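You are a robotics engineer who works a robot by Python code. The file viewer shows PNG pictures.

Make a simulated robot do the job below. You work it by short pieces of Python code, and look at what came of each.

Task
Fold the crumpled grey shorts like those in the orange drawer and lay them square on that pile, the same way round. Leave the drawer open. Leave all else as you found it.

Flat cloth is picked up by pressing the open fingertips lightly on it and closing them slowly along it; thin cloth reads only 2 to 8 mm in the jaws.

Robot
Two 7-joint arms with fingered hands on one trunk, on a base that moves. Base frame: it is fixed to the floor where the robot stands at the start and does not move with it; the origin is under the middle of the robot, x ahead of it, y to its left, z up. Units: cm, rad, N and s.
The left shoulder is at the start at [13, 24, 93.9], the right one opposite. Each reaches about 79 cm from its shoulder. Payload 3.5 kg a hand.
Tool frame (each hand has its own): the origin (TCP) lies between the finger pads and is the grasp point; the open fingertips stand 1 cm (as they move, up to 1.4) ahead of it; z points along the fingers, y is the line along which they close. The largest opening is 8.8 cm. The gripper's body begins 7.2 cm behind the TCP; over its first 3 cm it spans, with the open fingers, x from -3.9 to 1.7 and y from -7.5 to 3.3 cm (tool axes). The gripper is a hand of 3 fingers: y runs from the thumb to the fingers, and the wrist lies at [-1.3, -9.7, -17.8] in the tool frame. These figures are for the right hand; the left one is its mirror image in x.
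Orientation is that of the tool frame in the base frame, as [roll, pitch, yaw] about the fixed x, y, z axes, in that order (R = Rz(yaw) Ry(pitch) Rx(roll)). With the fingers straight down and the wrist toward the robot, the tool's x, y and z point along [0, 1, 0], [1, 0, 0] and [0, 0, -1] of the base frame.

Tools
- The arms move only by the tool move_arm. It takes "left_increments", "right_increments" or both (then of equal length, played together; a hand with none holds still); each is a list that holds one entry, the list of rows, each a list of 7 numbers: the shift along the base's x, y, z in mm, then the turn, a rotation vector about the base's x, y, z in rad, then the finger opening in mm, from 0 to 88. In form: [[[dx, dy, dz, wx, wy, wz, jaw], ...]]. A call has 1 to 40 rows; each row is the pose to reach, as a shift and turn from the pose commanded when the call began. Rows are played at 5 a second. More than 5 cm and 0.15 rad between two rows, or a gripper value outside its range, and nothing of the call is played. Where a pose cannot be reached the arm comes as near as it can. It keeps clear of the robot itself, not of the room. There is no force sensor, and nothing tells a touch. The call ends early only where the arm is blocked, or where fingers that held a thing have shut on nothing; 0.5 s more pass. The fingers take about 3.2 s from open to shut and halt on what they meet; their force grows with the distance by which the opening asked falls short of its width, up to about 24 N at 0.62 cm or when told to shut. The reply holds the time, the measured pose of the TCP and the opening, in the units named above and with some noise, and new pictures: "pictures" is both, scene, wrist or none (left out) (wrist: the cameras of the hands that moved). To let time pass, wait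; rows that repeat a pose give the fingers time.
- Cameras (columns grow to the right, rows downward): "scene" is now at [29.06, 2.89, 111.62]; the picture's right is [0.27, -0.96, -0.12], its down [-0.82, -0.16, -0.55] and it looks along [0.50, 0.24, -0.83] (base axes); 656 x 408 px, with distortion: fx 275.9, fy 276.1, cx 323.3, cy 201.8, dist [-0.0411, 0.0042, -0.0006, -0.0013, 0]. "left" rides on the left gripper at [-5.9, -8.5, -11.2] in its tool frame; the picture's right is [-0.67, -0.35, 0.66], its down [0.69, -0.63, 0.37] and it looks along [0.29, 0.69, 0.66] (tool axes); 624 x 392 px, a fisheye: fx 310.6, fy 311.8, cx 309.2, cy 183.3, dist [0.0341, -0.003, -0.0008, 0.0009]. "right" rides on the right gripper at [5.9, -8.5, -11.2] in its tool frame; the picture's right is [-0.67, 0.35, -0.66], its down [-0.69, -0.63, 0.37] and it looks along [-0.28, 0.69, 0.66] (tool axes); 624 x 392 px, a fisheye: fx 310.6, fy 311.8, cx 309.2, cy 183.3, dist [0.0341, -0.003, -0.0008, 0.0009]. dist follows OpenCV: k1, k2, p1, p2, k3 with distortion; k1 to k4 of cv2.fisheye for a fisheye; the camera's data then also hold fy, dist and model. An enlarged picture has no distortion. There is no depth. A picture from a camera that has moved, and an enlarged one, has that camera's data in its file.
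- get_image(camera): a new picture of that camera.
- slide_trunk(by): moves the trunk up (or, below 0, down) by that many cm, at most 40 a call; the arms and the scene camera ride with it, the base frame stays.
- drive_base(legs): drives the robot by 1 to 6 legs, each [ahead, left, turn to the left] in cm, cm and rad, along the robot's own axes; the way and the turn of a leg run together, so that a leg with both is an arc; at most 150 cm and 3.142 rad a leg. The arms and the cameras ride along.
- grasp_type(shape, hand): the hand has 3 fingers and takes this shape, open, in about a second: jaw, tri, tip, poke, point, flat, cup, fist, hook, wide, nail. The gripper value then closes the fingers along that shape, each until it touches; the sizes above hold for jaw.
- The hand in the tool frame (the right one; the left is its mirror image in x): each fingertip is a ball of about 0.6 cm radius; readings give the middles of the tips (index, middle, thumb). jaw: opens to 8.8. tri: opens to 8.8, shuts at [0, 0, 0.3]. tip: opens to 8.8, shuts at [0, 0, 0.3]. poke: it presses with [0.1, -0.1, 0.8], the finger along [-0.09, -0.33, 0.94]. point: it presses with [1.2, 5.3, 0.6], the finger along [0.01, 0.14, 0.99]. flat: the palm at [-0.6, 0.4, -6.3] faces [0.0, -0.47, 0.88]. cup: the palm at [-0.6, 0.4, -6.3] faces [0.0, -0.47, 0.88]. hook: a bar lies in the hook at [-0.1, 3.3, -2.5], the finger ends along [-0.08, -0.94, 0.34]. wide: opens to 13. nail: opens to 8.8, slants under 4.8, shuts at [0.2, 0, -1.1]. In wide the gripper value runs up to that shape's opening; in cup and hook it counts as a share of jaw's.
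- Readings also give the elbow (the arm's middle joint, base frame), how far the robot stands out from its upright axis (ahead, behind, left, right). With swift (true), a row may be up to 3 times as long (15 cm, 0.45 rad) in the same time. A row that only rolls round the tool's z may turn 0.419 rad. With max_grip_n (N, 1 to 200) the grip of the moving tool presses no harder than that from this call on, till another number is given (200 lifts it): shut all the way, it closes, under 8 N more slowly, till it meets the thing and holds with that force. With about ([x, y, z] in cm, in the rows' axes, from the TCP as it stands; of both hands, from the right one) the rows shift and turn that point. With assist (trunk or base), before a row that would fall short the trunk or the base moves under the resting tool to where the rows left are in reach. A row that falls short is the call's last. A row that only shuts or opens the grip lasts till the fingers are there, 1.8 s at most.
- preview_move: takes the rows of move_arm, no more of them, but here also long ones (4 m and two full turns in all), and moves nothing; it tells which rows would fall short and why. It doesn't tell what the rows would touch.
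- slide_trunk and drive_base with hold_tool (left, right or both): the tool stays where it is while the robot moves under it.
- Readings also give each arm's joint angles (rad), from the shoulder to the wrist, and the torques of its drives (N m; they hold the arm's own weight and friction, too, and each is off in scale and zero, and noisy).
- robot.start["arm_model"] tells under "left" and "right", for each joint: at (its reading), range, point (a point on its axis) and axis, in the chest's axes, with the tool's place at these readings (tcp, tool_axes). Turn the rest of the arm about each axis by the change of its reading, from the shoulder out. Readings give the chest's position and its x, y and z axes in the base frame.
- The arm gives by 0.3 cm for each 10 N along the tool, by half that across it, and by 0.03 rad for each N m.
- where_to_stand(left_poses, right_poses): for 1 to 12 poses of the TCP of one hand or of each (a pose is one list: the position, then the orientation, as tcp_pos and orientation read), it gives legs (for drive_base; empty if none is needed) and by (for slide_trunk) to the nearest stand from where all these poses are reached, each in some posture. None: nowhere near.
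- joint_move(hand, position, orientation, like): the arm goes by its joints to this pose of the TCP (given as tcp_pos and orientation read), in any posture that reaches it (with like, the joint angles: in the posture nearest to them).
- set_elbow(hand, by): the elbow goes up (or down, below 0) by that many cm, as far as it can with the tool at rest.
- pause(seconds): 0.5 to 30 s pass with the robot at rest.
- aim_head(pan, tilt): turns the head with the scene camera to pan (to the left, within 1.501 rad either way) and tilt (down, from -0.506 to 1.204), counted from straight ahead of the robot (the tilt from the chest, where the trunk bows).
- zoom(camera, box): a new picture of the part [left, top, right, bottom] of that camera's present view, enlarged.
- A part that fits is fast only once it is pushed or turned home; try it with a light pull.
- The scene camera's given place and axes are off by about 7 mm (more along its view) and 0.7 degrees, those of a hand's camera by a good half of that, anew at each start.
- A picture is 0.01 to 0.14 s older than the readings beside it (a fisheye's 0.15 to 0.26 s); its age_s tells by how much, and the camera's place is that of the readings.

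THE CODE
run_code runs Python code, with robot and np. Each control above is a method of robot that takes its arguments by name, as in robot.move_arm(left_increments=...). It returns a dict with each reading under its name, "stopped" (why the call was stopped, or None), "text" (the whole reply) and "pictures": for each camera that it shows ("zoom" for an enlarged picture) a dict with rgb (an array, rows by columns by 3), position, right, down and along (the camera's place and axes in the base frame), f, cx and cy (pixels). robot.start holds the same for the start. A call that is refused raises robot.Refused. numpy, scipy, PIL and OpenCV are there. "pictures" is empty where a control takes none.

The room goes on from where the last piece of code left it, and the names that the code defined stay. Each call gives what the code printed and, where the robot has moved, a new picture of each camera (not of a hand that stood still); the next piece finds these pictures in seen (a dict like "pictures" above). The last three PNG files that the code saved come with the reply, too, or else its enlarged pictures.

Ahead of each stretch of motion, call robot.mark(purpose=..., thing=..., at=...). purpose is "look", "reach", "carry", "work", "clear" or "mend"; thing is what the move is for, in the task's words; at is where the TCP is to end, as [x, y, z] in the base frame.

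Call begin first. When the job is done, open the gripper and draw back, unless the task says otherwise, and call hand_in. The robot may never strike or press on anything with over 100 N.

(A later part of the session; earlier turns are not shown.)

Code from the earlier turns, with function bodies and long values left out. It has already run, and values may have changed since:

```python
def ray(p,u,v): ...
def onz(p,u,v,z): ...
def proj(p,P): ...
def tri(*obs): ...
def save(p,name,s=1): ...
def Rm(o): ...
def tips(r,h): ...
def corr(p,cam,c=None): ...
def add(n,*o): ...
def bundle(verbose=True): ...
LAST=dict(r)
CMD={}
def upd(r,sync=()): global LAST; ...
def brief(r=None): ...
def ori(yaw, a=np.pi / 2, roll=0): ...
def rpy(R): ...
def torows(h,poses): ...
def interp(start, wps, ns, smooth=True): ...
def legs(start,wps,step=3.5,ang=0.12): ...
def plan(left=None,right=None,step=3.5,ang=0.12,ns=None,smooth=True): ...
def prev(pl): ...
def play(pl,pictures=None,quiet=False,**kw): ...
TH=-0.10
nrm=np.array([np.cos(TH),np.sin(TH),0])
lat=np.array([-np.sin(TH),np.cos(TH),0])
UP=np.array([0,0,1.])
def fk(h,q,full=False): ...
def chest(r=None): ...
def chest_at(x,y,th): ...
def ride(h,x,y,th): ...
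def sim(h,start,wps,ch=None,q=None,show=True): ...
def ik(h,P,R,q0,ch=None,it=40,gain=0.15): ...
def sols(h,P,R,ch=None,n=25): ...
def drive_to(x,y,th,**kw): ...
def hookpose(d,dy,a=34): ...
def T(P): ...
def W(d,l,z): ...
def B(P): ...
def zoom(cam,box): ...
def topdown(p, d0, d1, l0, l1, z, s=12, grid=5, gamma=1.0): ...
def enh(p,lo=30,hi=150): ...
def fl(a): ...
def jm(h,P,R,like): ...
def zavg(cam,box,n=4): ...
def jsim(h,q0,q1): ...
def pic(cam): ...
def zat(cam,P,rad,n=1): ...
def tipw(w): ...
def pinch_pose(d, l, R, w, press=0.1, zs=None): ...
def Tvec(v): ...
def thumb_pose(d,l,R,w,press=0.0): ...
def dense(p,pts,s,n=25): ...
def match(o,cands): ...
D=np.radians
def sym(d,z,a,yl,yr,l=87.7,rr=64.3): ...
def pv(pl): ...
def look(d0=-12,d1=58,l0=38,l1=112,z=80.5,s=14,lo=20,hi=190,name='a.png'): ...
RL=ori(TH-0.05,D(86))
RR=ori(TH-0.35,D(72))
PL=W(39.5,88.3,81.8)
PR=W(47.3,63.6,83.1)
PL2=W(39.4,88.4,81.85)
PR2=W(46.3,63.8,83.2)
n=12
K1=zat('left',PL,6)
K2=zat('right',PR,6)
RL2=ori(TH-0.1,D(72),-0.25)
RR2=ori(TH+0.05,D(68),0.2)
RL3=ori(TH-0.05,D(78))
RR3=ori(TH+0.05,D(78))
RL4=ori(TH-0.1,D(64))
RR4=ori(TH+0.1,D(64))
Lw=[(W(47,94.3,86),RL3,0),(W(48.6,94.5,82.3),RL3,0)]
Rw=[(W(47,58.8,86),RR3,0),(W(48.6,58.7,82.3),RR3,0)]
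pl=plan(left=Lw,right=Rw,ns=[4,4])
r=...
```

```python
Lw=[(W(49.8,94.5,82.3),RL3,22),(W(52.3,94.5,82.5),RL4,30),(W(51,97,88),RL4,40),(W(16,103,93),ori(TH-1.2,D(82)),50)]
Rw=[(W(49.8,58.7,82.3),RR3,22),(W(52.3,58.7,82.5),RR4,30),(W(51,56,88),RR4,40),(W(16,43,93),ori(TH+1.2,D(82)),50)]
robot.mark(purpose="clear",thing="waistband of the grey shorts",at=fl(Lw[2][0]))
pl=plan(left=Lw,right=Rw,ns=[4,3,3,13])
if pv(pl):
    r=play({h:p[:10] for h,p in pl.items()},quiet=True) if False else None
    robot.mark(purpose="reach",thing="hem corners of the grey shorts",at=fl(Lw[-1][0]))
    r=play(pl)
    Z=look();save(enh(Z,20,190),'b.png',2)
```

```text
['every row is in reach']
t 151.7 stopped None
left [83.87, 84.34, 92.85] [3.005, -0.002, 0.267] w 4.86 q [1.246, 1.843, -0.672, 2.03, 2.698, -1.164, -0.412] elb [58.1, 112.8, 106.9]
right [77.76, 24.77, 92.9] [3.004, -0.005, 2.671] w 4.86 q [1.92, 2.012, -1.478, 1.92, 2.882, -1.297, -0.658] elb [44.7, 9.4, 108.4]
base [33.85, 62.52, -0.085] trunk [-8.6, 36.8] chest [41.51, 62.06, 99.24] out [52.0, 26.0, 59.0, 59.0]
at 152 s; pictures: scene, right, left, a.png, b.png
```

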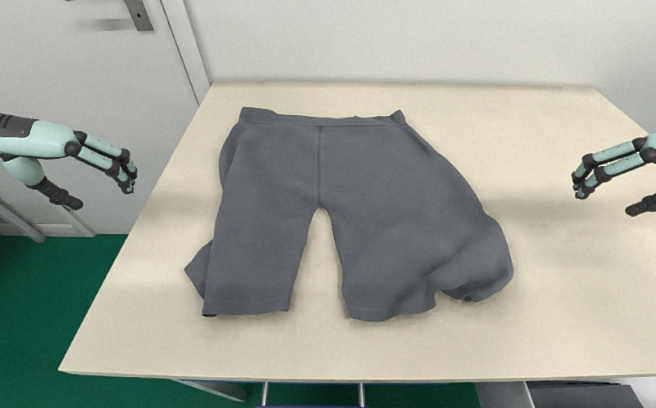

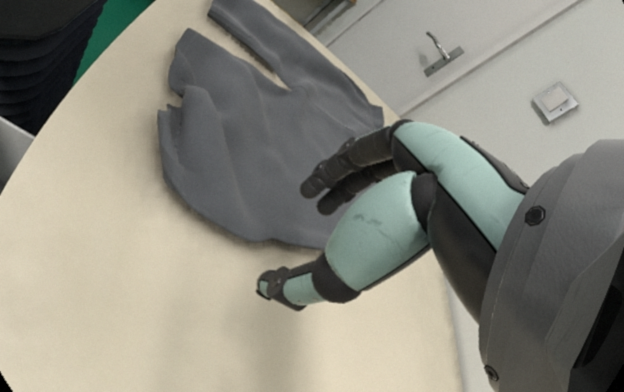

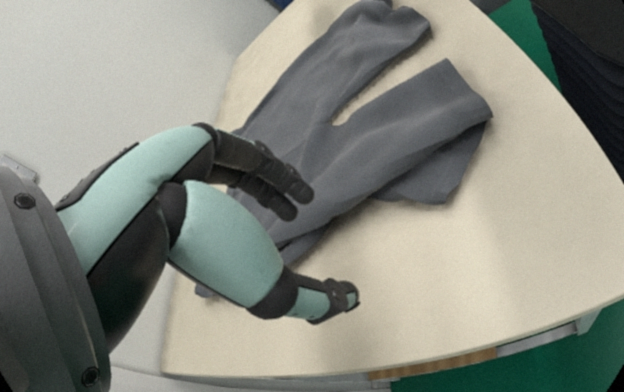

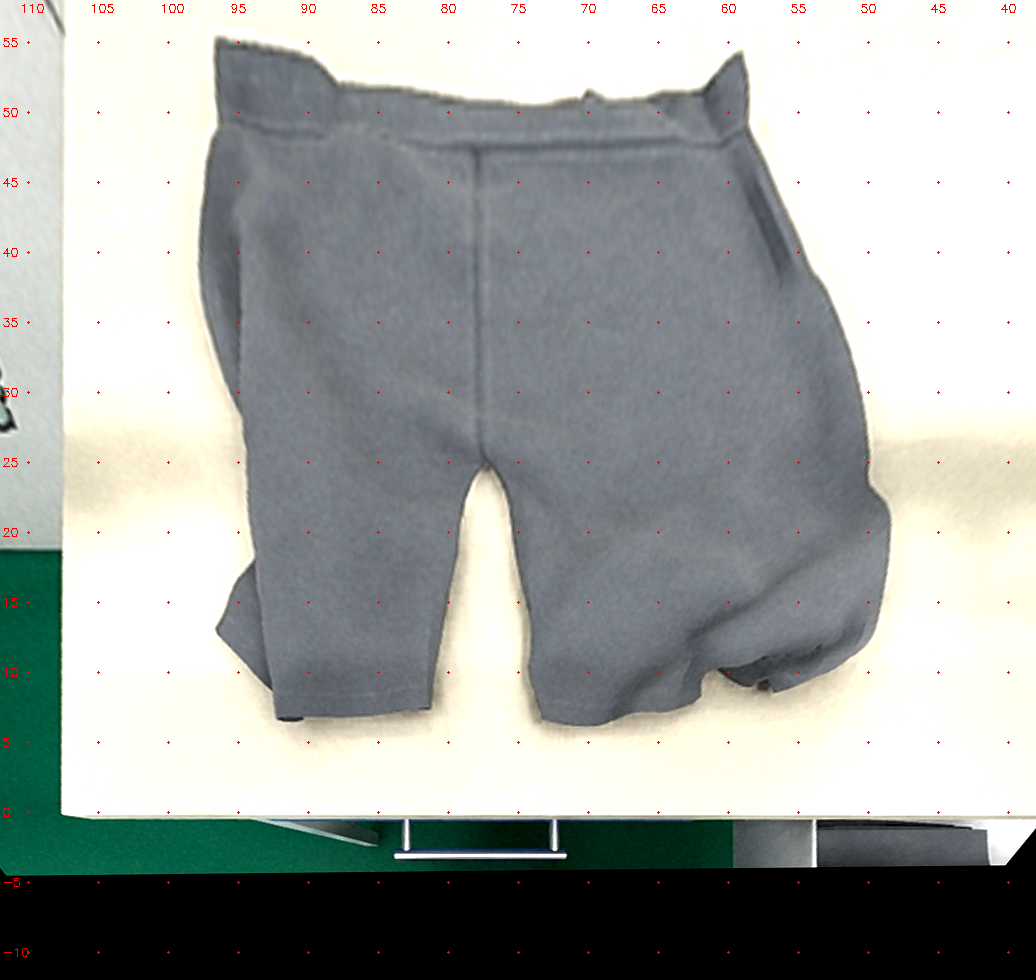

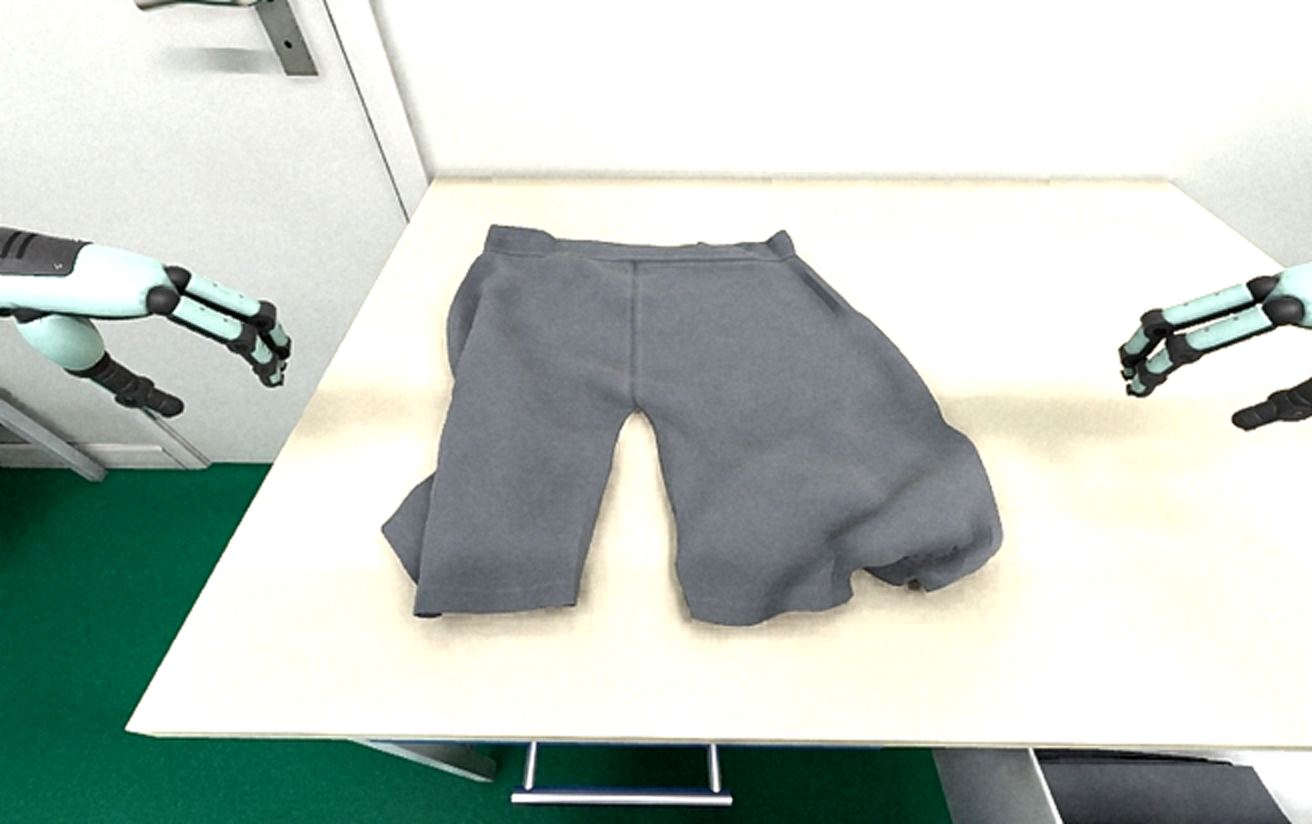

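```python
K2=zat('right',W(12,55,81.5),10,2);K4=zat('scene',W(12,56,81.5),11,2);K1=zat('left',W(13,94,81),9,2)
save(enh(K2,30,150),'a.png',1.5);save(enh(K4,30,150),'b.png',2);save(enh(K1,30,150),'c.png',1.5)
```

```text
at 152 s; pictures: a.png, b.png, c.png
```

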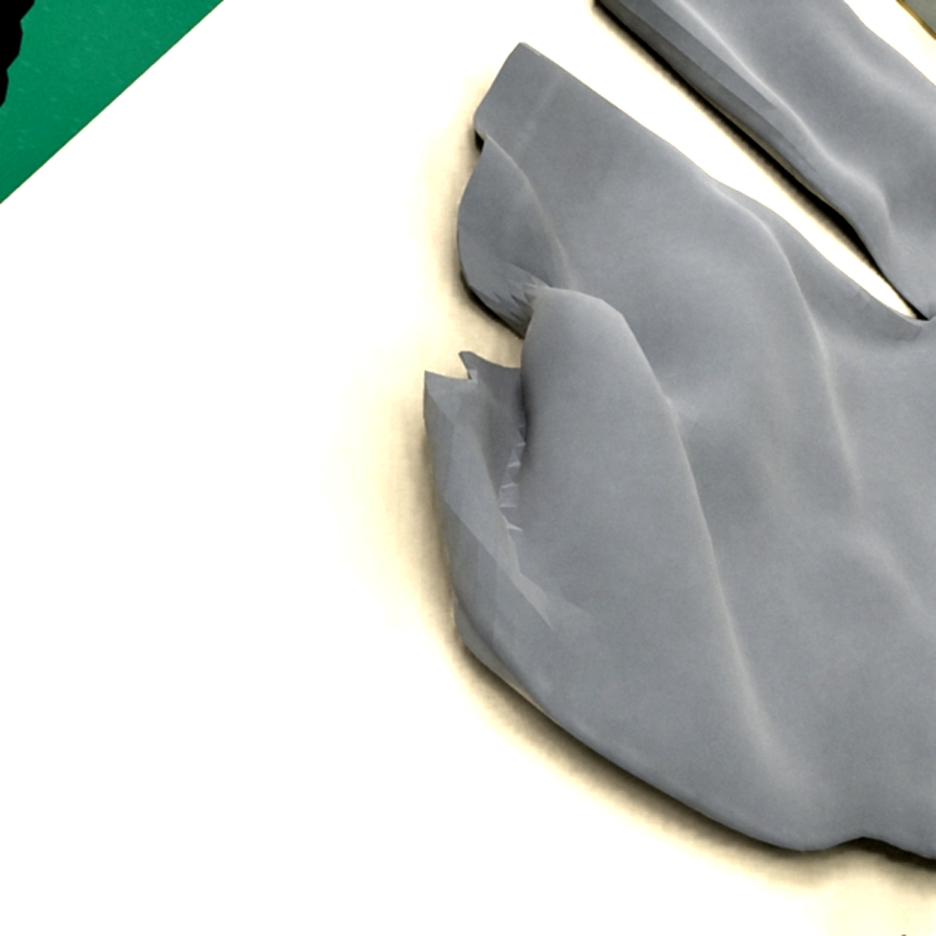

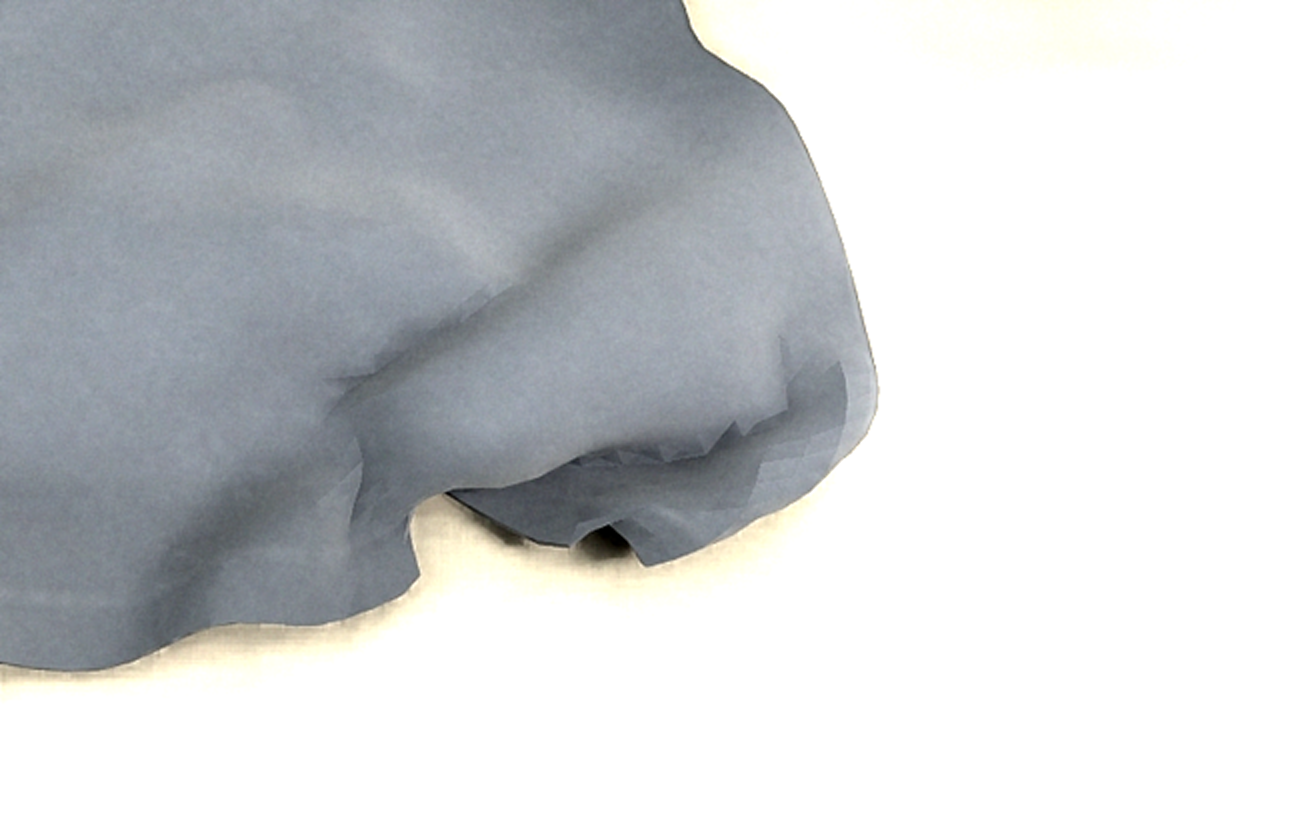

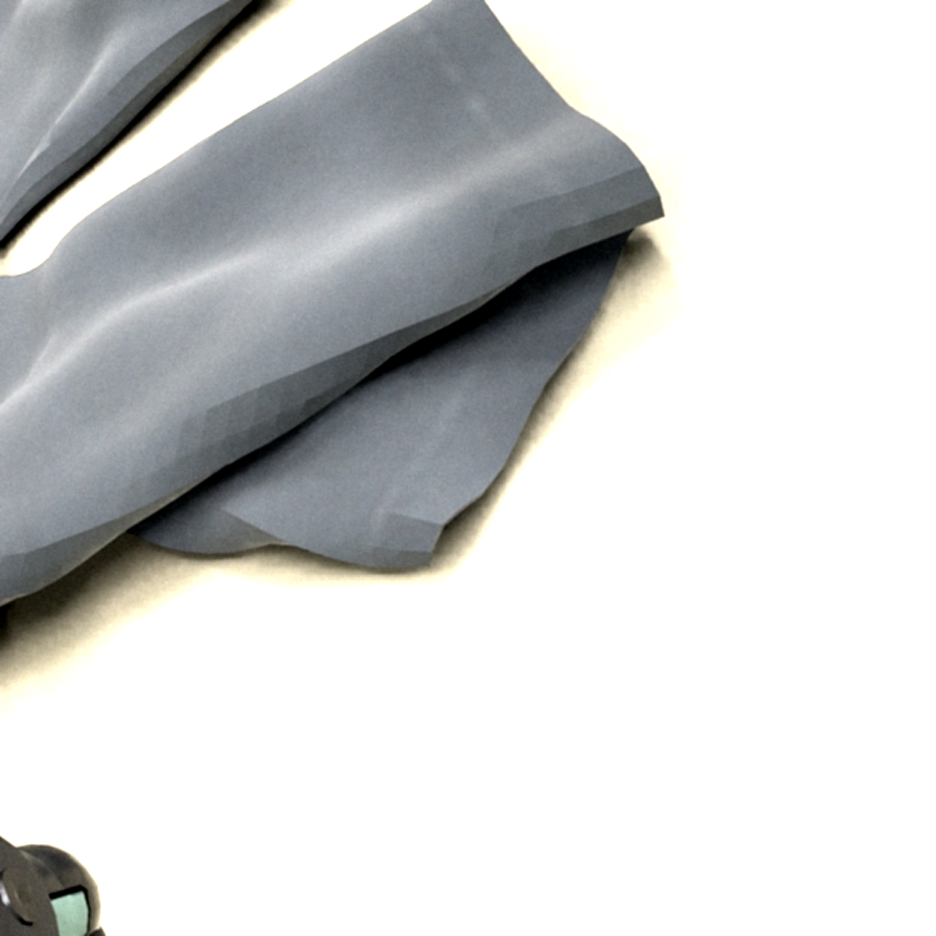

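```python
for n,a,b in [('R corner',(426,372),(648,566)),('R kink',(475,378),(608,523)),('R 2',(462,352),(570,546)),('R bend',(460,635),(878,400)),('R inner',(523,44),None)]:
    if b: X,e=tri((K2,a[0]/1.5,a[1]/1.5),(K4,b[0]/2,b[1]/2));print(n,T(X),e)
X,e=tri((K1,432/1.5,565/1.5),(Z,381/2,526/2));print('L corner',T(X),e)
X,e=tri((K1,663/1.5,216/1.5),(Z,415/2,612/2));print('L pleat',T(X),e)
print([T(onz(K1,u/1.5,v/1.5,80.6)) for u,v in[(130,532),(280,545),(500,470),(550,380),(628,235)]])
save(enh(topdown(K2,2,26,44,68,81,s=30,grid=2),30,150),'a.png');save(enh(topdown(K1,2,26,84,104,80.6,s=30,grid=2),30,150),'b.png')
```

```text
R corner [ 8.08 57.11 81.35] [0.13, 0.13]
R kink [ 9.06 57.72 81.41] [0.08, 0.08]
R 2 [ 8.59 58.61 81.16] [0.12, 0.12]
R bend [11.5  50.39 81.47] [0.6, 0.6]
L corner [12.93 96.47 80.73] [0.07, 0.07]
L pleat [ 6.28 91.64 81.7 ] [0.15, 0.15]
[array([20.07, 91.89, 80.6 ]), array([16.04, 94.33, 80.6 ]), array([10.94, 94.92, 80.6 ]), array([ 9.35, 93.35, 80.6 ]), array([ 6.8 , 90.77, 80.6 ])]
at 152 s; pictures: a.png, b.png
```

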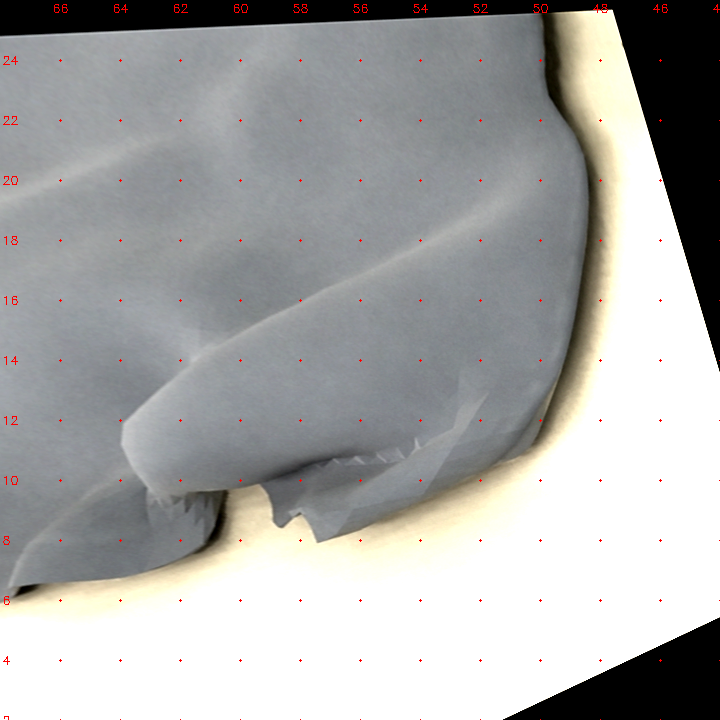

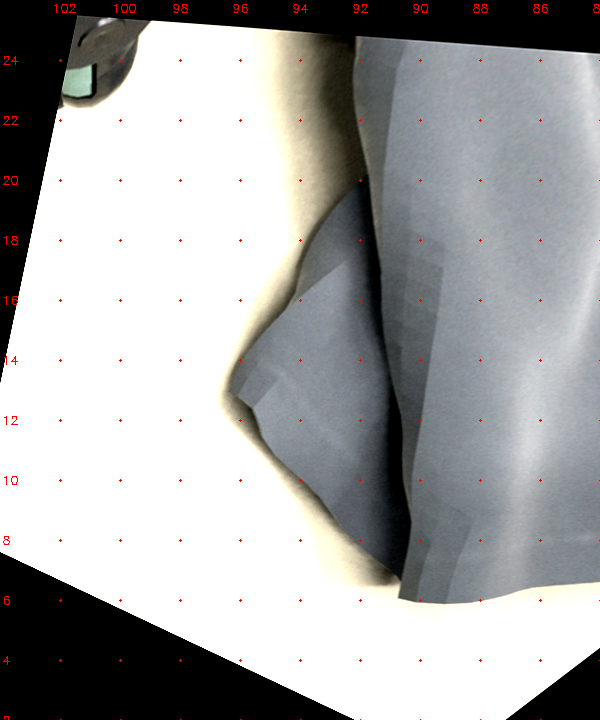

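```python
RL=ori(TH-0.1,D(90));PL=W(13.2,93.9,81.15)
RR=ori(TH+1.9,D(90));PR=W(10.4,54.1,81.15)
robot.mark(purpose="reach",thing="hem corners of the grey shorts",at=fl(PL))
r=upd(robot.slide_trunk(by=10,hold_tool='both'),('left','right'));brief(r)
Lw=[(PL+UP*5+lat*0.8,RL,38),(PL,RL,38)];Rw=[(PR+UP*5-nrm*0.8,RR,37),(PR,RR,37)]
Lw2=[(W(12,97,85),RL,0),(W(8,104,83),ori(TH-0.1,D(80)),0)];Rw2=[(W(9,52,85),RR,0),(W(8.5,48.5,83),ori(TH+2.0,D(80)),0)]
pl=plan(left=Lw+Lw2,right=Rw+Rw2,ns=[10,4,3,4]);pv(pl)
q=sim('left',CMD['left'],Lw+Lw2);q=sim('right',CMD['right'],Rw+Rw2)
```

```text
t 155.5 stopped None
left [83.84, 84.39, 92.79] [3.005, 0.0, 0.269] w 4.86 q [1.018, 1.55, -0.864, 1.902, 2.424, -0.998, -0.569] elb [58.0, 112.6, 112.3]
right [77.8, 24.82, 92.89] [3.005, -0.005, 2.671] w 4.86 q [1.618, 1.747, -1.691, 1.792, 2.854, -0.967, -1.051] elb [46.3, 9.79, 118.8]
base [33.85, 62.52, -0.085] trunk [-18.6, 26.8] chest [36.79, 62.48, 110.57] out [52.0, 26.0, 58.0, 59.0]
['every row is in reach']
[80.08 76.47 86.15] err 0.00 q [ 1.13  1.22 -1.1   2.35  1.18 -1.58  1.82] elbow [ 64.63 107.57 106.66] wrist [ 70.84  79.65 103.94]
[80.   75.68 81.15] err 0.00 q [ 1.02  1.13 -1.14  2.28  1.   -1.54  1.82] elbow [ 64.51 106.63 102.8 ] wrist [70.76 78.85 98.94]
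[79.12 78.88 85.  ] err 0.00 q [ 1.03  1.3  -1.06  2.38  1.11 -1.5   1.77] elbow [ 62.3  109.5  106.64] wrist [ 69.88  82.05 102.79]
[75.84 86.25 83.  ] err 0.10 q [ 0.01  0.79 -0.04  2.48  0.89 -1.55  1.  ] elbow [ 43.36 107.36  88.42] wrist [63.81 90.06 98.81]
[72.45 36.44 86.15] err 0.00 q [ 1.23  1.42 -1.23  1.94  2.52 -1.25 -0.98] elbow [ 53.37  11.1  111.46] wrist [ 75.89  27.28 103.93]
[73.24 36.36 81.15] err 0.00 q [ 1.09  1.32 -1.16  1.85  2.41 -1.24 -1.02] elbow [ 54.1   11.65 107.53] wrist [76.68 27.2  98.93]
[71.64 34.41 85.  ] err 0.00 q [ 1.05  1.43 -1.05  1.93  2.5  -1.33 -0.98] elbow [ 51.5   10.3  109.56] wrist [ 75.08  25.25 102.78]
[70.79 30.97 83.  ] err 0.00 q [ 0.86  1.39 -0.91  1.73  2.74 -1.55 -1.23] elbow [ 50.09  10.   106.66] wrist [76.08 19.42 98.83]
at 155 s; pictures: scene
```

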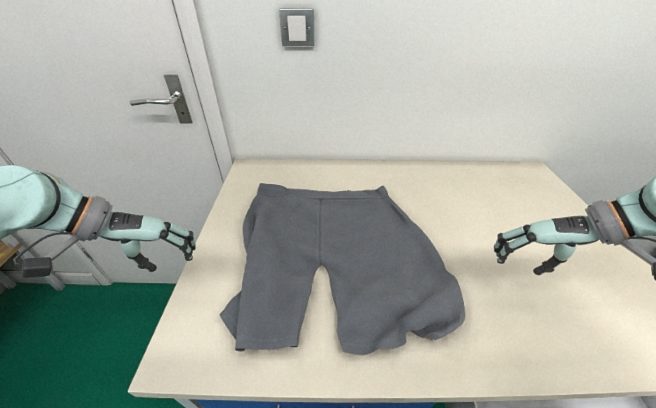

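```python
pl=plan(left=Lw,right=Rw,ns=[9,4])
r=play(pl);print([T(x) for x in tips(LAST,'right')],[T(x) for x in tips(LAST,'left')])
K1=zat('left',PL,6);K2=zat('right',PR,6);save(enh(K1,10,170),'a.png',1.3);save(enh(K2,10,170),'b.png',1.3)
```

```text
t 158.5 stopped None
left [79.96, 75.63, 81.22] [3.14, -0.003, 1.372] w 3.87 q [1.072, 1.145, -1.204, 2.293, 0.986, -1.534, 1.862] elb [65.0, 106.6, 104.1]
right [73.2, 36.3, 81.24] [3.14, -0.005, -2.911] w 3.7 q [1.496, 1.358, -1.716, 1.864, 2.587, -0.998, -1.272] elb [56.3, 12.9, 113.9]
base [33.85, 62.52, -0.085] trunk [-18.6, 26.8] chest [36.68, 62.48, 110.82] out [52.0, 26.0, 53.0, 55.0]
[array([ 9.11, 56.14, 80.93]), array([10.43, 56.57, 80.9 ]), array([11.13, 51.64, 81.01])] [array([15.65, 93.12, 80.87]), array([15.73, 94.45, 80.95]), array([10.68, 94.18, 80.92])]
at 158 s; pictures: scene, right, left, a.png, b.png
```

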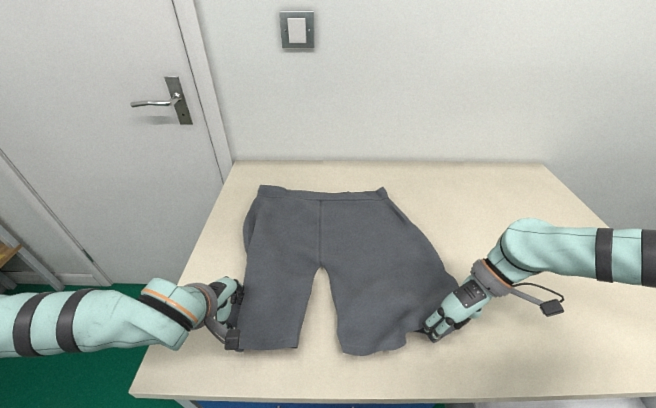

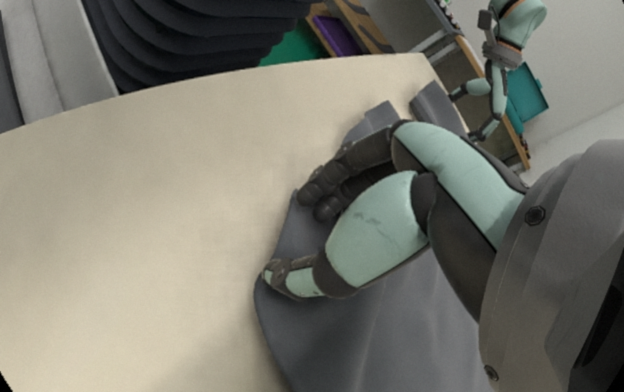

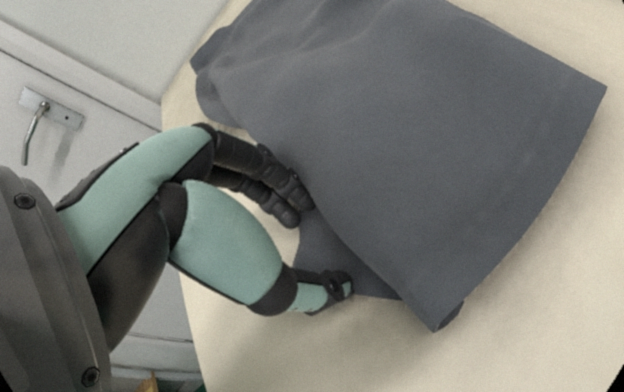

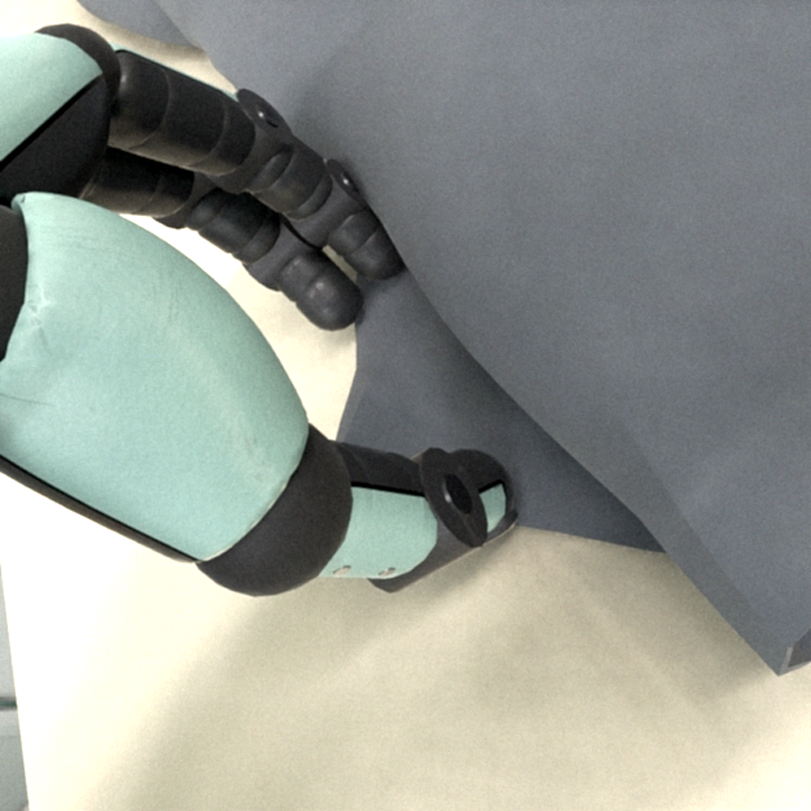

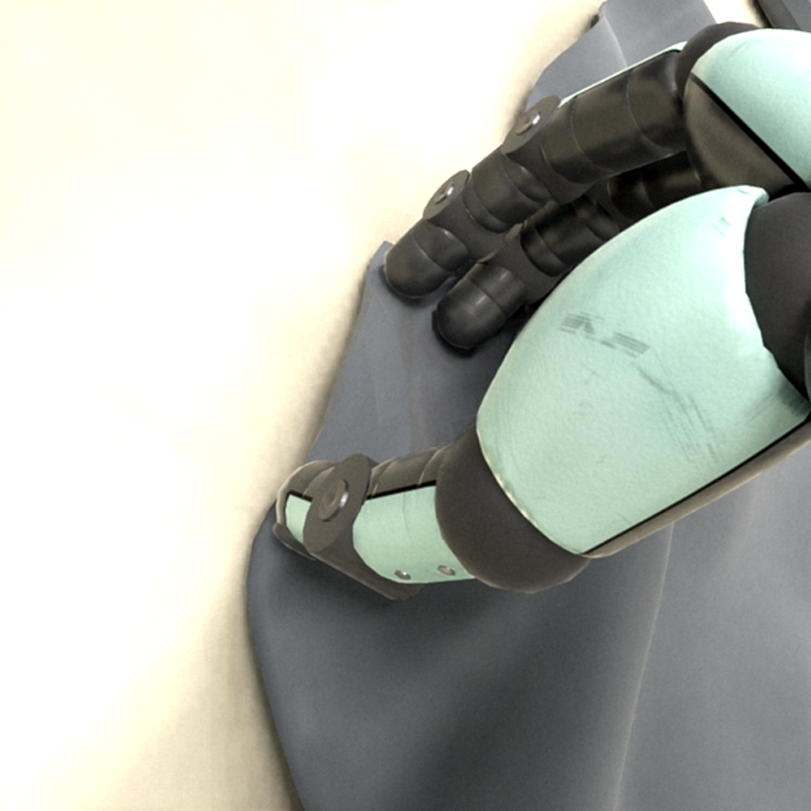

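```python
robot.mark(purpose="work",thing="hem corners of the grey shorts",at=fl(PL))
ws=[34,30,26,22,18,14,10,5,0,0]
pl={'left':[(PL+lat*0.15*min(1,i/5),RL,w) for i,w in enumerate(ws)],'right':[(PR+nrm*0.3*min(1,(i+1)/3),RR,w) for i,w in enumerate(ws)]}
r=play(pl);print(r['left_fingertips'],r['right_fingertips'])
K1=zat('left',PL,6);K2=zat('right',PR,6);save(enh(K1,10,170),'a.png',1.3);save(enh(K2,10,170),'b.png',1.3)
```

```text
t 161.9 stopped None
left [79.99, 75.81, 81.27] [3.14, -0.003, 1.372] w 0.81 q [1.072, 1.15, -1.203, 2.295, 0.988, -1.527, 1.857] elb [64.91, 106.7, 104.19]
right [73.5, 36.33, 81.28] [3.142, -0.003, -2.911] w 0.75 q [1.497, 1.351, -1.712, 1.854, 2.59, -1.004, -1.271] elb [56.4, 13.0, 113.9]
base [33.85, 62.52, -0.085] trunk [-18.6, 26.8] chest [36.68, 62.48, 110.82] out [52.0, 26.0, 53.0, 55.0]
[[-0.52, 0.93, 0.27], [0.86, 0.81, 0.24], [-0.09, -0.21, -0.04]] [[0.6, 0.76, 0.17], [-0.88, 0.81, 0.17], [0.09, -0.39, -0.02]]
at 163 s; pictures: scene, right, left, a.png, b.png
```

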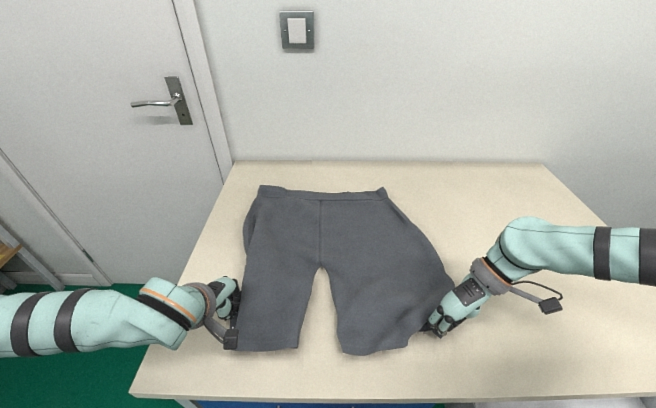

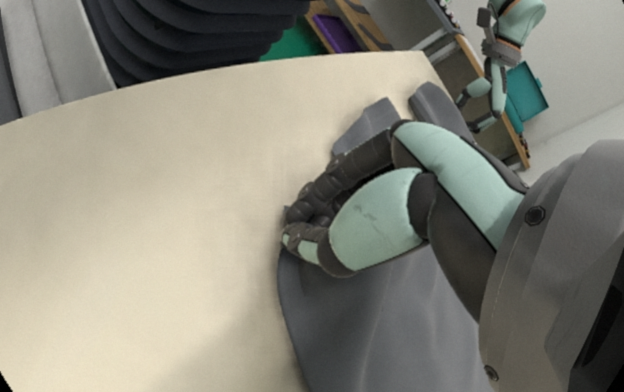

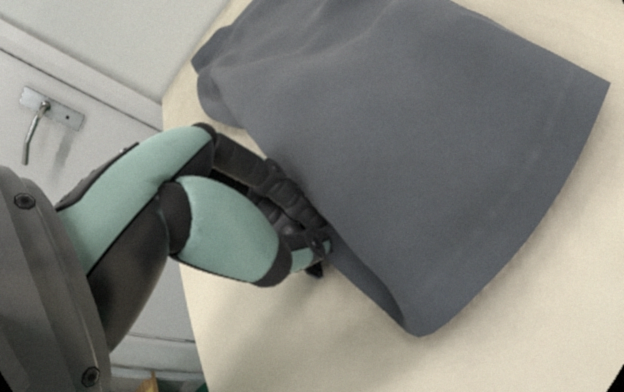

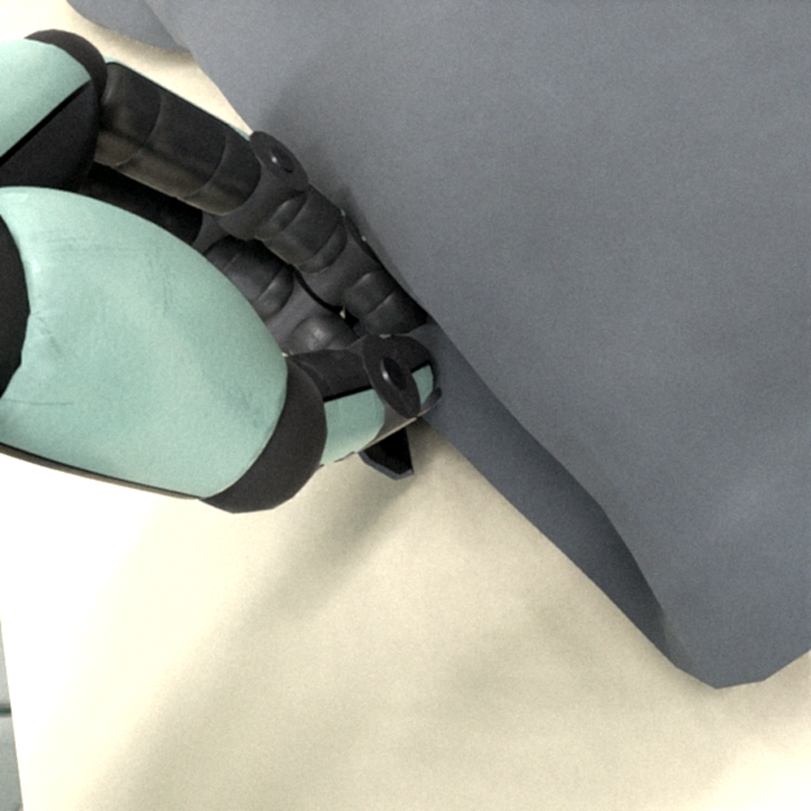

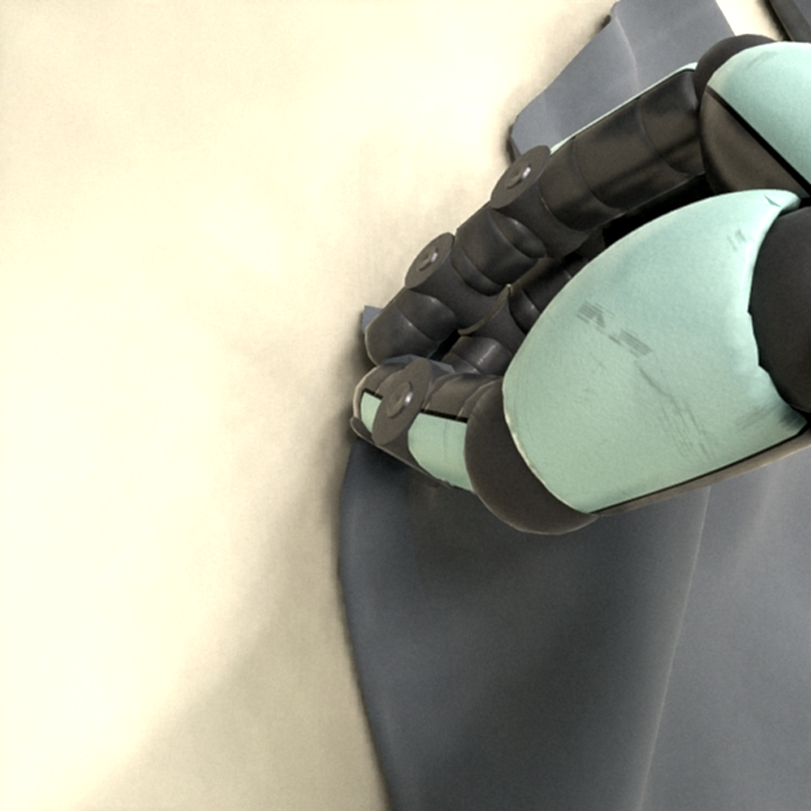

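```python
Lw2=[(W(12.3,96.5,83.5),RL,0),(W(9.5,104,83.5),ori(TH-0.3,D(88)),0)];Rw2=[(W(9.8,52.5,84),RR,0),(W(9.3,48.8,83.5),ori(TH+2.15,D(90)),0)]
robot.mark(purpose="work",thing="legs of the grey shorts",at=fl(Lw2[-1][0]))
pl=plan(left=Lw2,right=Rw2,ns=[3,6])
if pv(pl):
    r=play(pl);print(r['left_fingertips'],r['right_fingertips'])
    r=upd(robot.aim_head(pan=0.0,tilt=0.7))
    Z=look();save(enh(Z,20,190),'b.png',2)
```

```text
['every row is in reach']
t 164.9 stopped None
left [77.29, 86.09, 83.64] [3.103, -0.002, 1.176] w 0.51 q [0.892, 1.658, -1.127, 2.417, 0.848, -0.887, 1.398] elb [54.8, 113.9, 113.1]
right [71.56, 31.2, 83.56] [3.14, -0.005, -2.662] w 0.73 q [1.525, 1.442, -1.71, 1.812, 2.731, -1.319, -1.45] elb [54.3, 11.9, 115.3]
base [33.85, 62.52, -0.085] trunk [-18.6, 26.8] chest [36.67, 62.51, 110.75] out [53.0, 26.0, 60.0, 56.0]
[[-0.58, 0.88, 0.35], [0.92, 0.59, 0.21], [-0.14, -0.25, 0.14]] [[0.6, 0.76, 0.17], [-0.94, 0.68, 0.23], [0.09, -0.39, -0.02]]
at 166 s; pictures: scene, right, left, a.png, b.png
```

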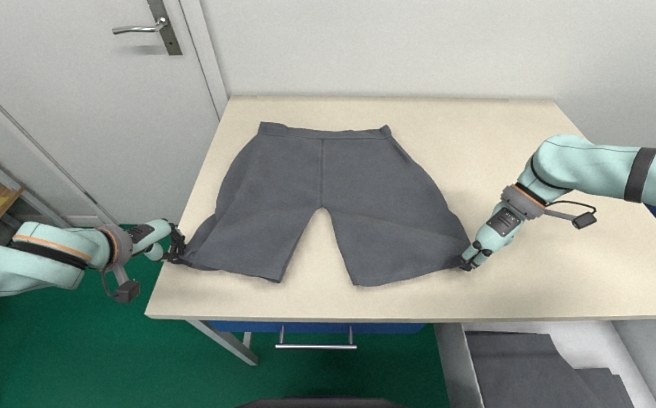

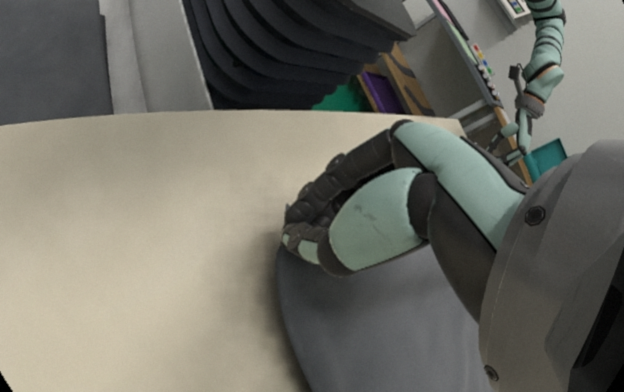

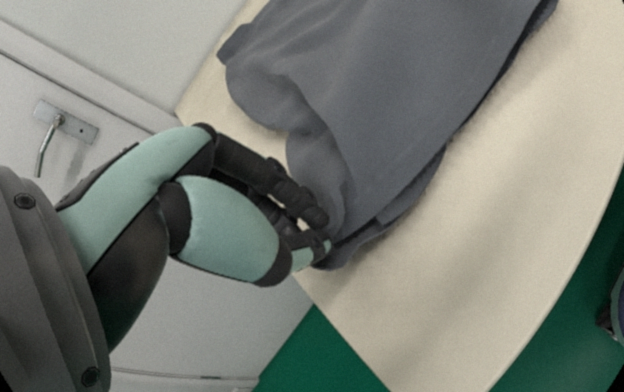

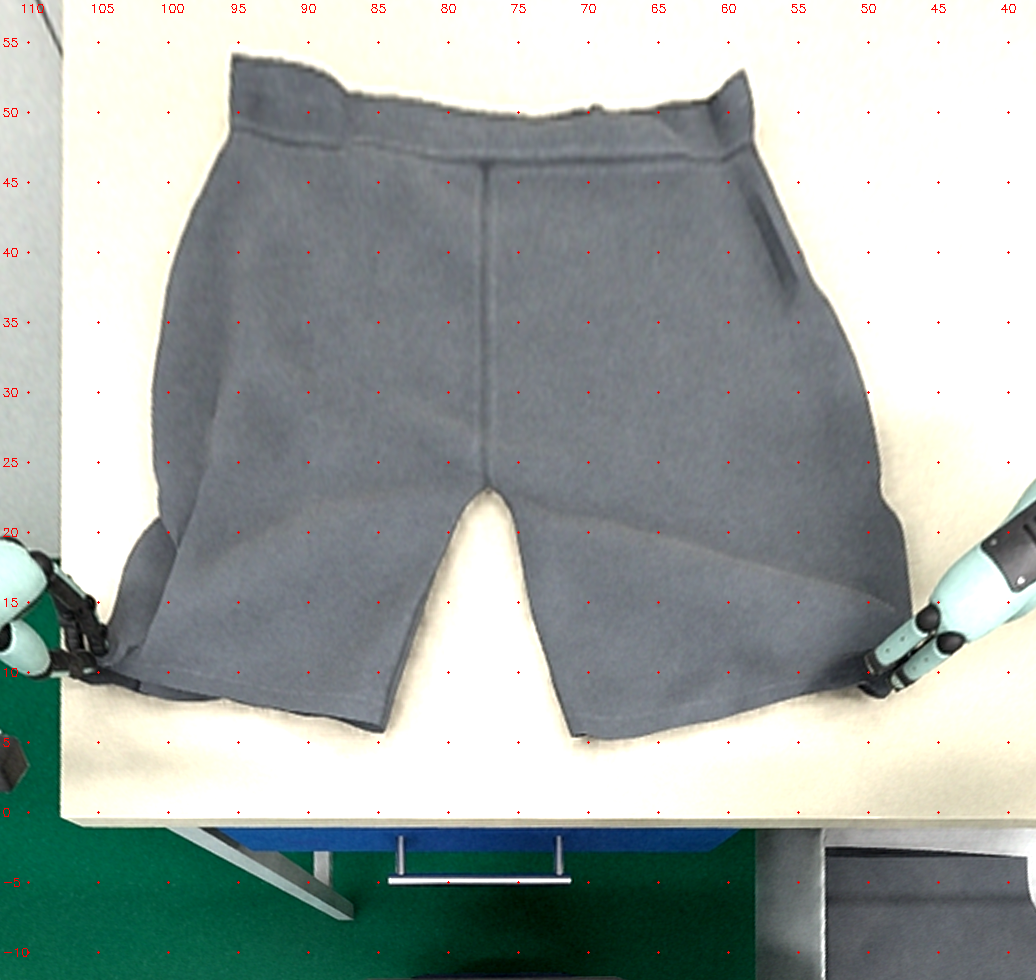

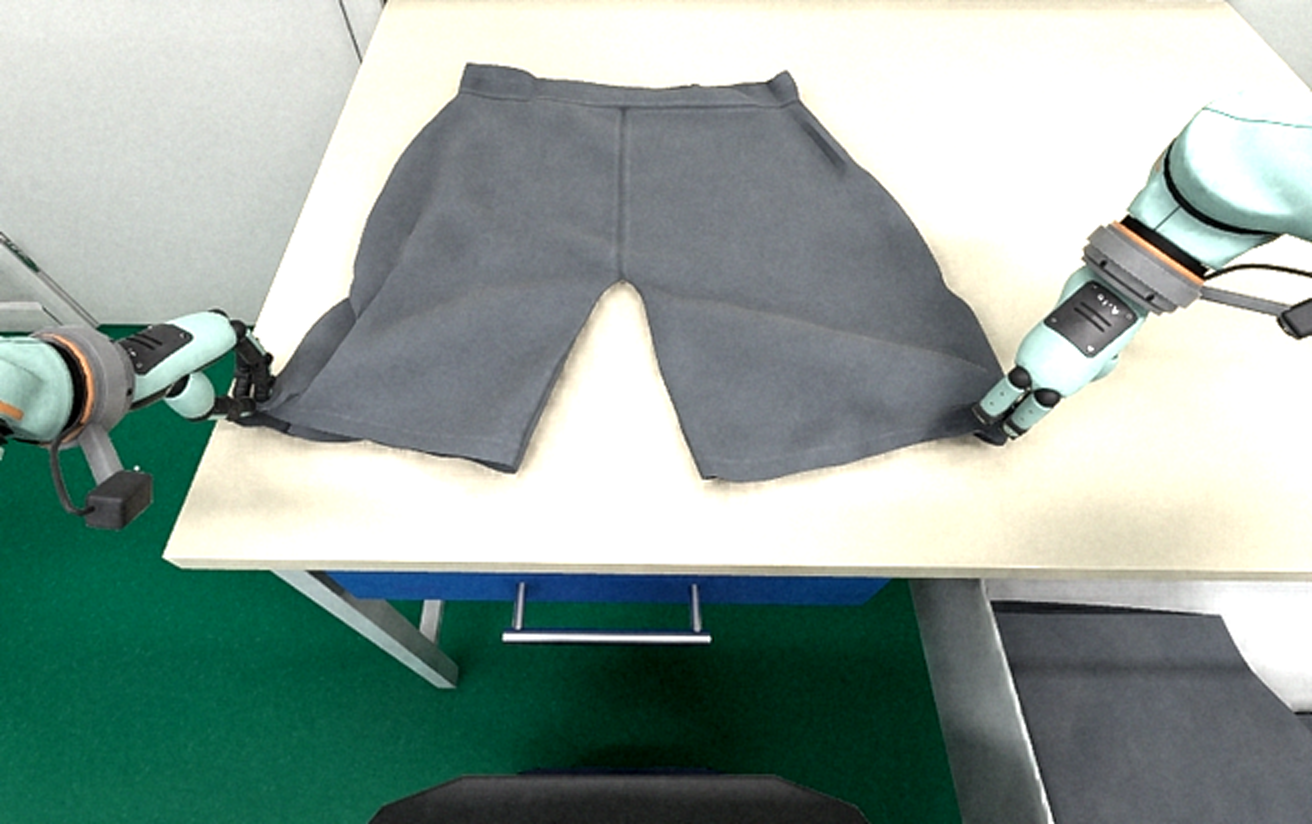

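```python
Lw2=[(W(5.8,104.5,82),ori(TH-0.7,D(88)),0)];Rw2=[(W(6.3,49,82),ori(TH+2.15,D(90)),0)]
robot.mark(purpose="work",thing="legs of the grey shorts",at=fl(Lw2[-1][0]))
pl=plan(left=Lw2,right=Rw2,ns=[5])
if pv(pl):
    r=play(pl);print(r['left_fingertips'],r['right_fingertips'])
    Z=look();save(enh(Z,20,190),'b.png',2)
```

```text
['every row is in reach']
t 167.6 stopped None
left [73.71, 86.99, 82.11] [3.105, -0.003, 0.773] w 0.51 q [0.885, 1.772, -1.25, 2.381, 0.967, -0.44, 0.696] elb [52.5, 114.4, 115.5]
right [68.63, 31.71, 82.13] [-3.142, -0.005, -2.663] w 0.73 q [1.477, 1.489, -1.716, 1.923, 2.649, -1.227, -1.456] elb [52.9, 11.2, 115.0]
base [33.85, 62.52, -0.085] trunk [-18.6, 26.8] chest [36.67, 62.51, 110.75] out [50.0, 26.0, 60.0, 57.0]
[[-0.58, 0.88, 0.35], [0.92, 0.59, 0.21], [-0.14, -0.25, 0.14]] [[0.6, 0.76, 0.17], [-0.94, 0.68, 0.23], [0.09, -0.39, -0.02]]
at 168 s; pictures: scene, right, left, a.png, b.png
```

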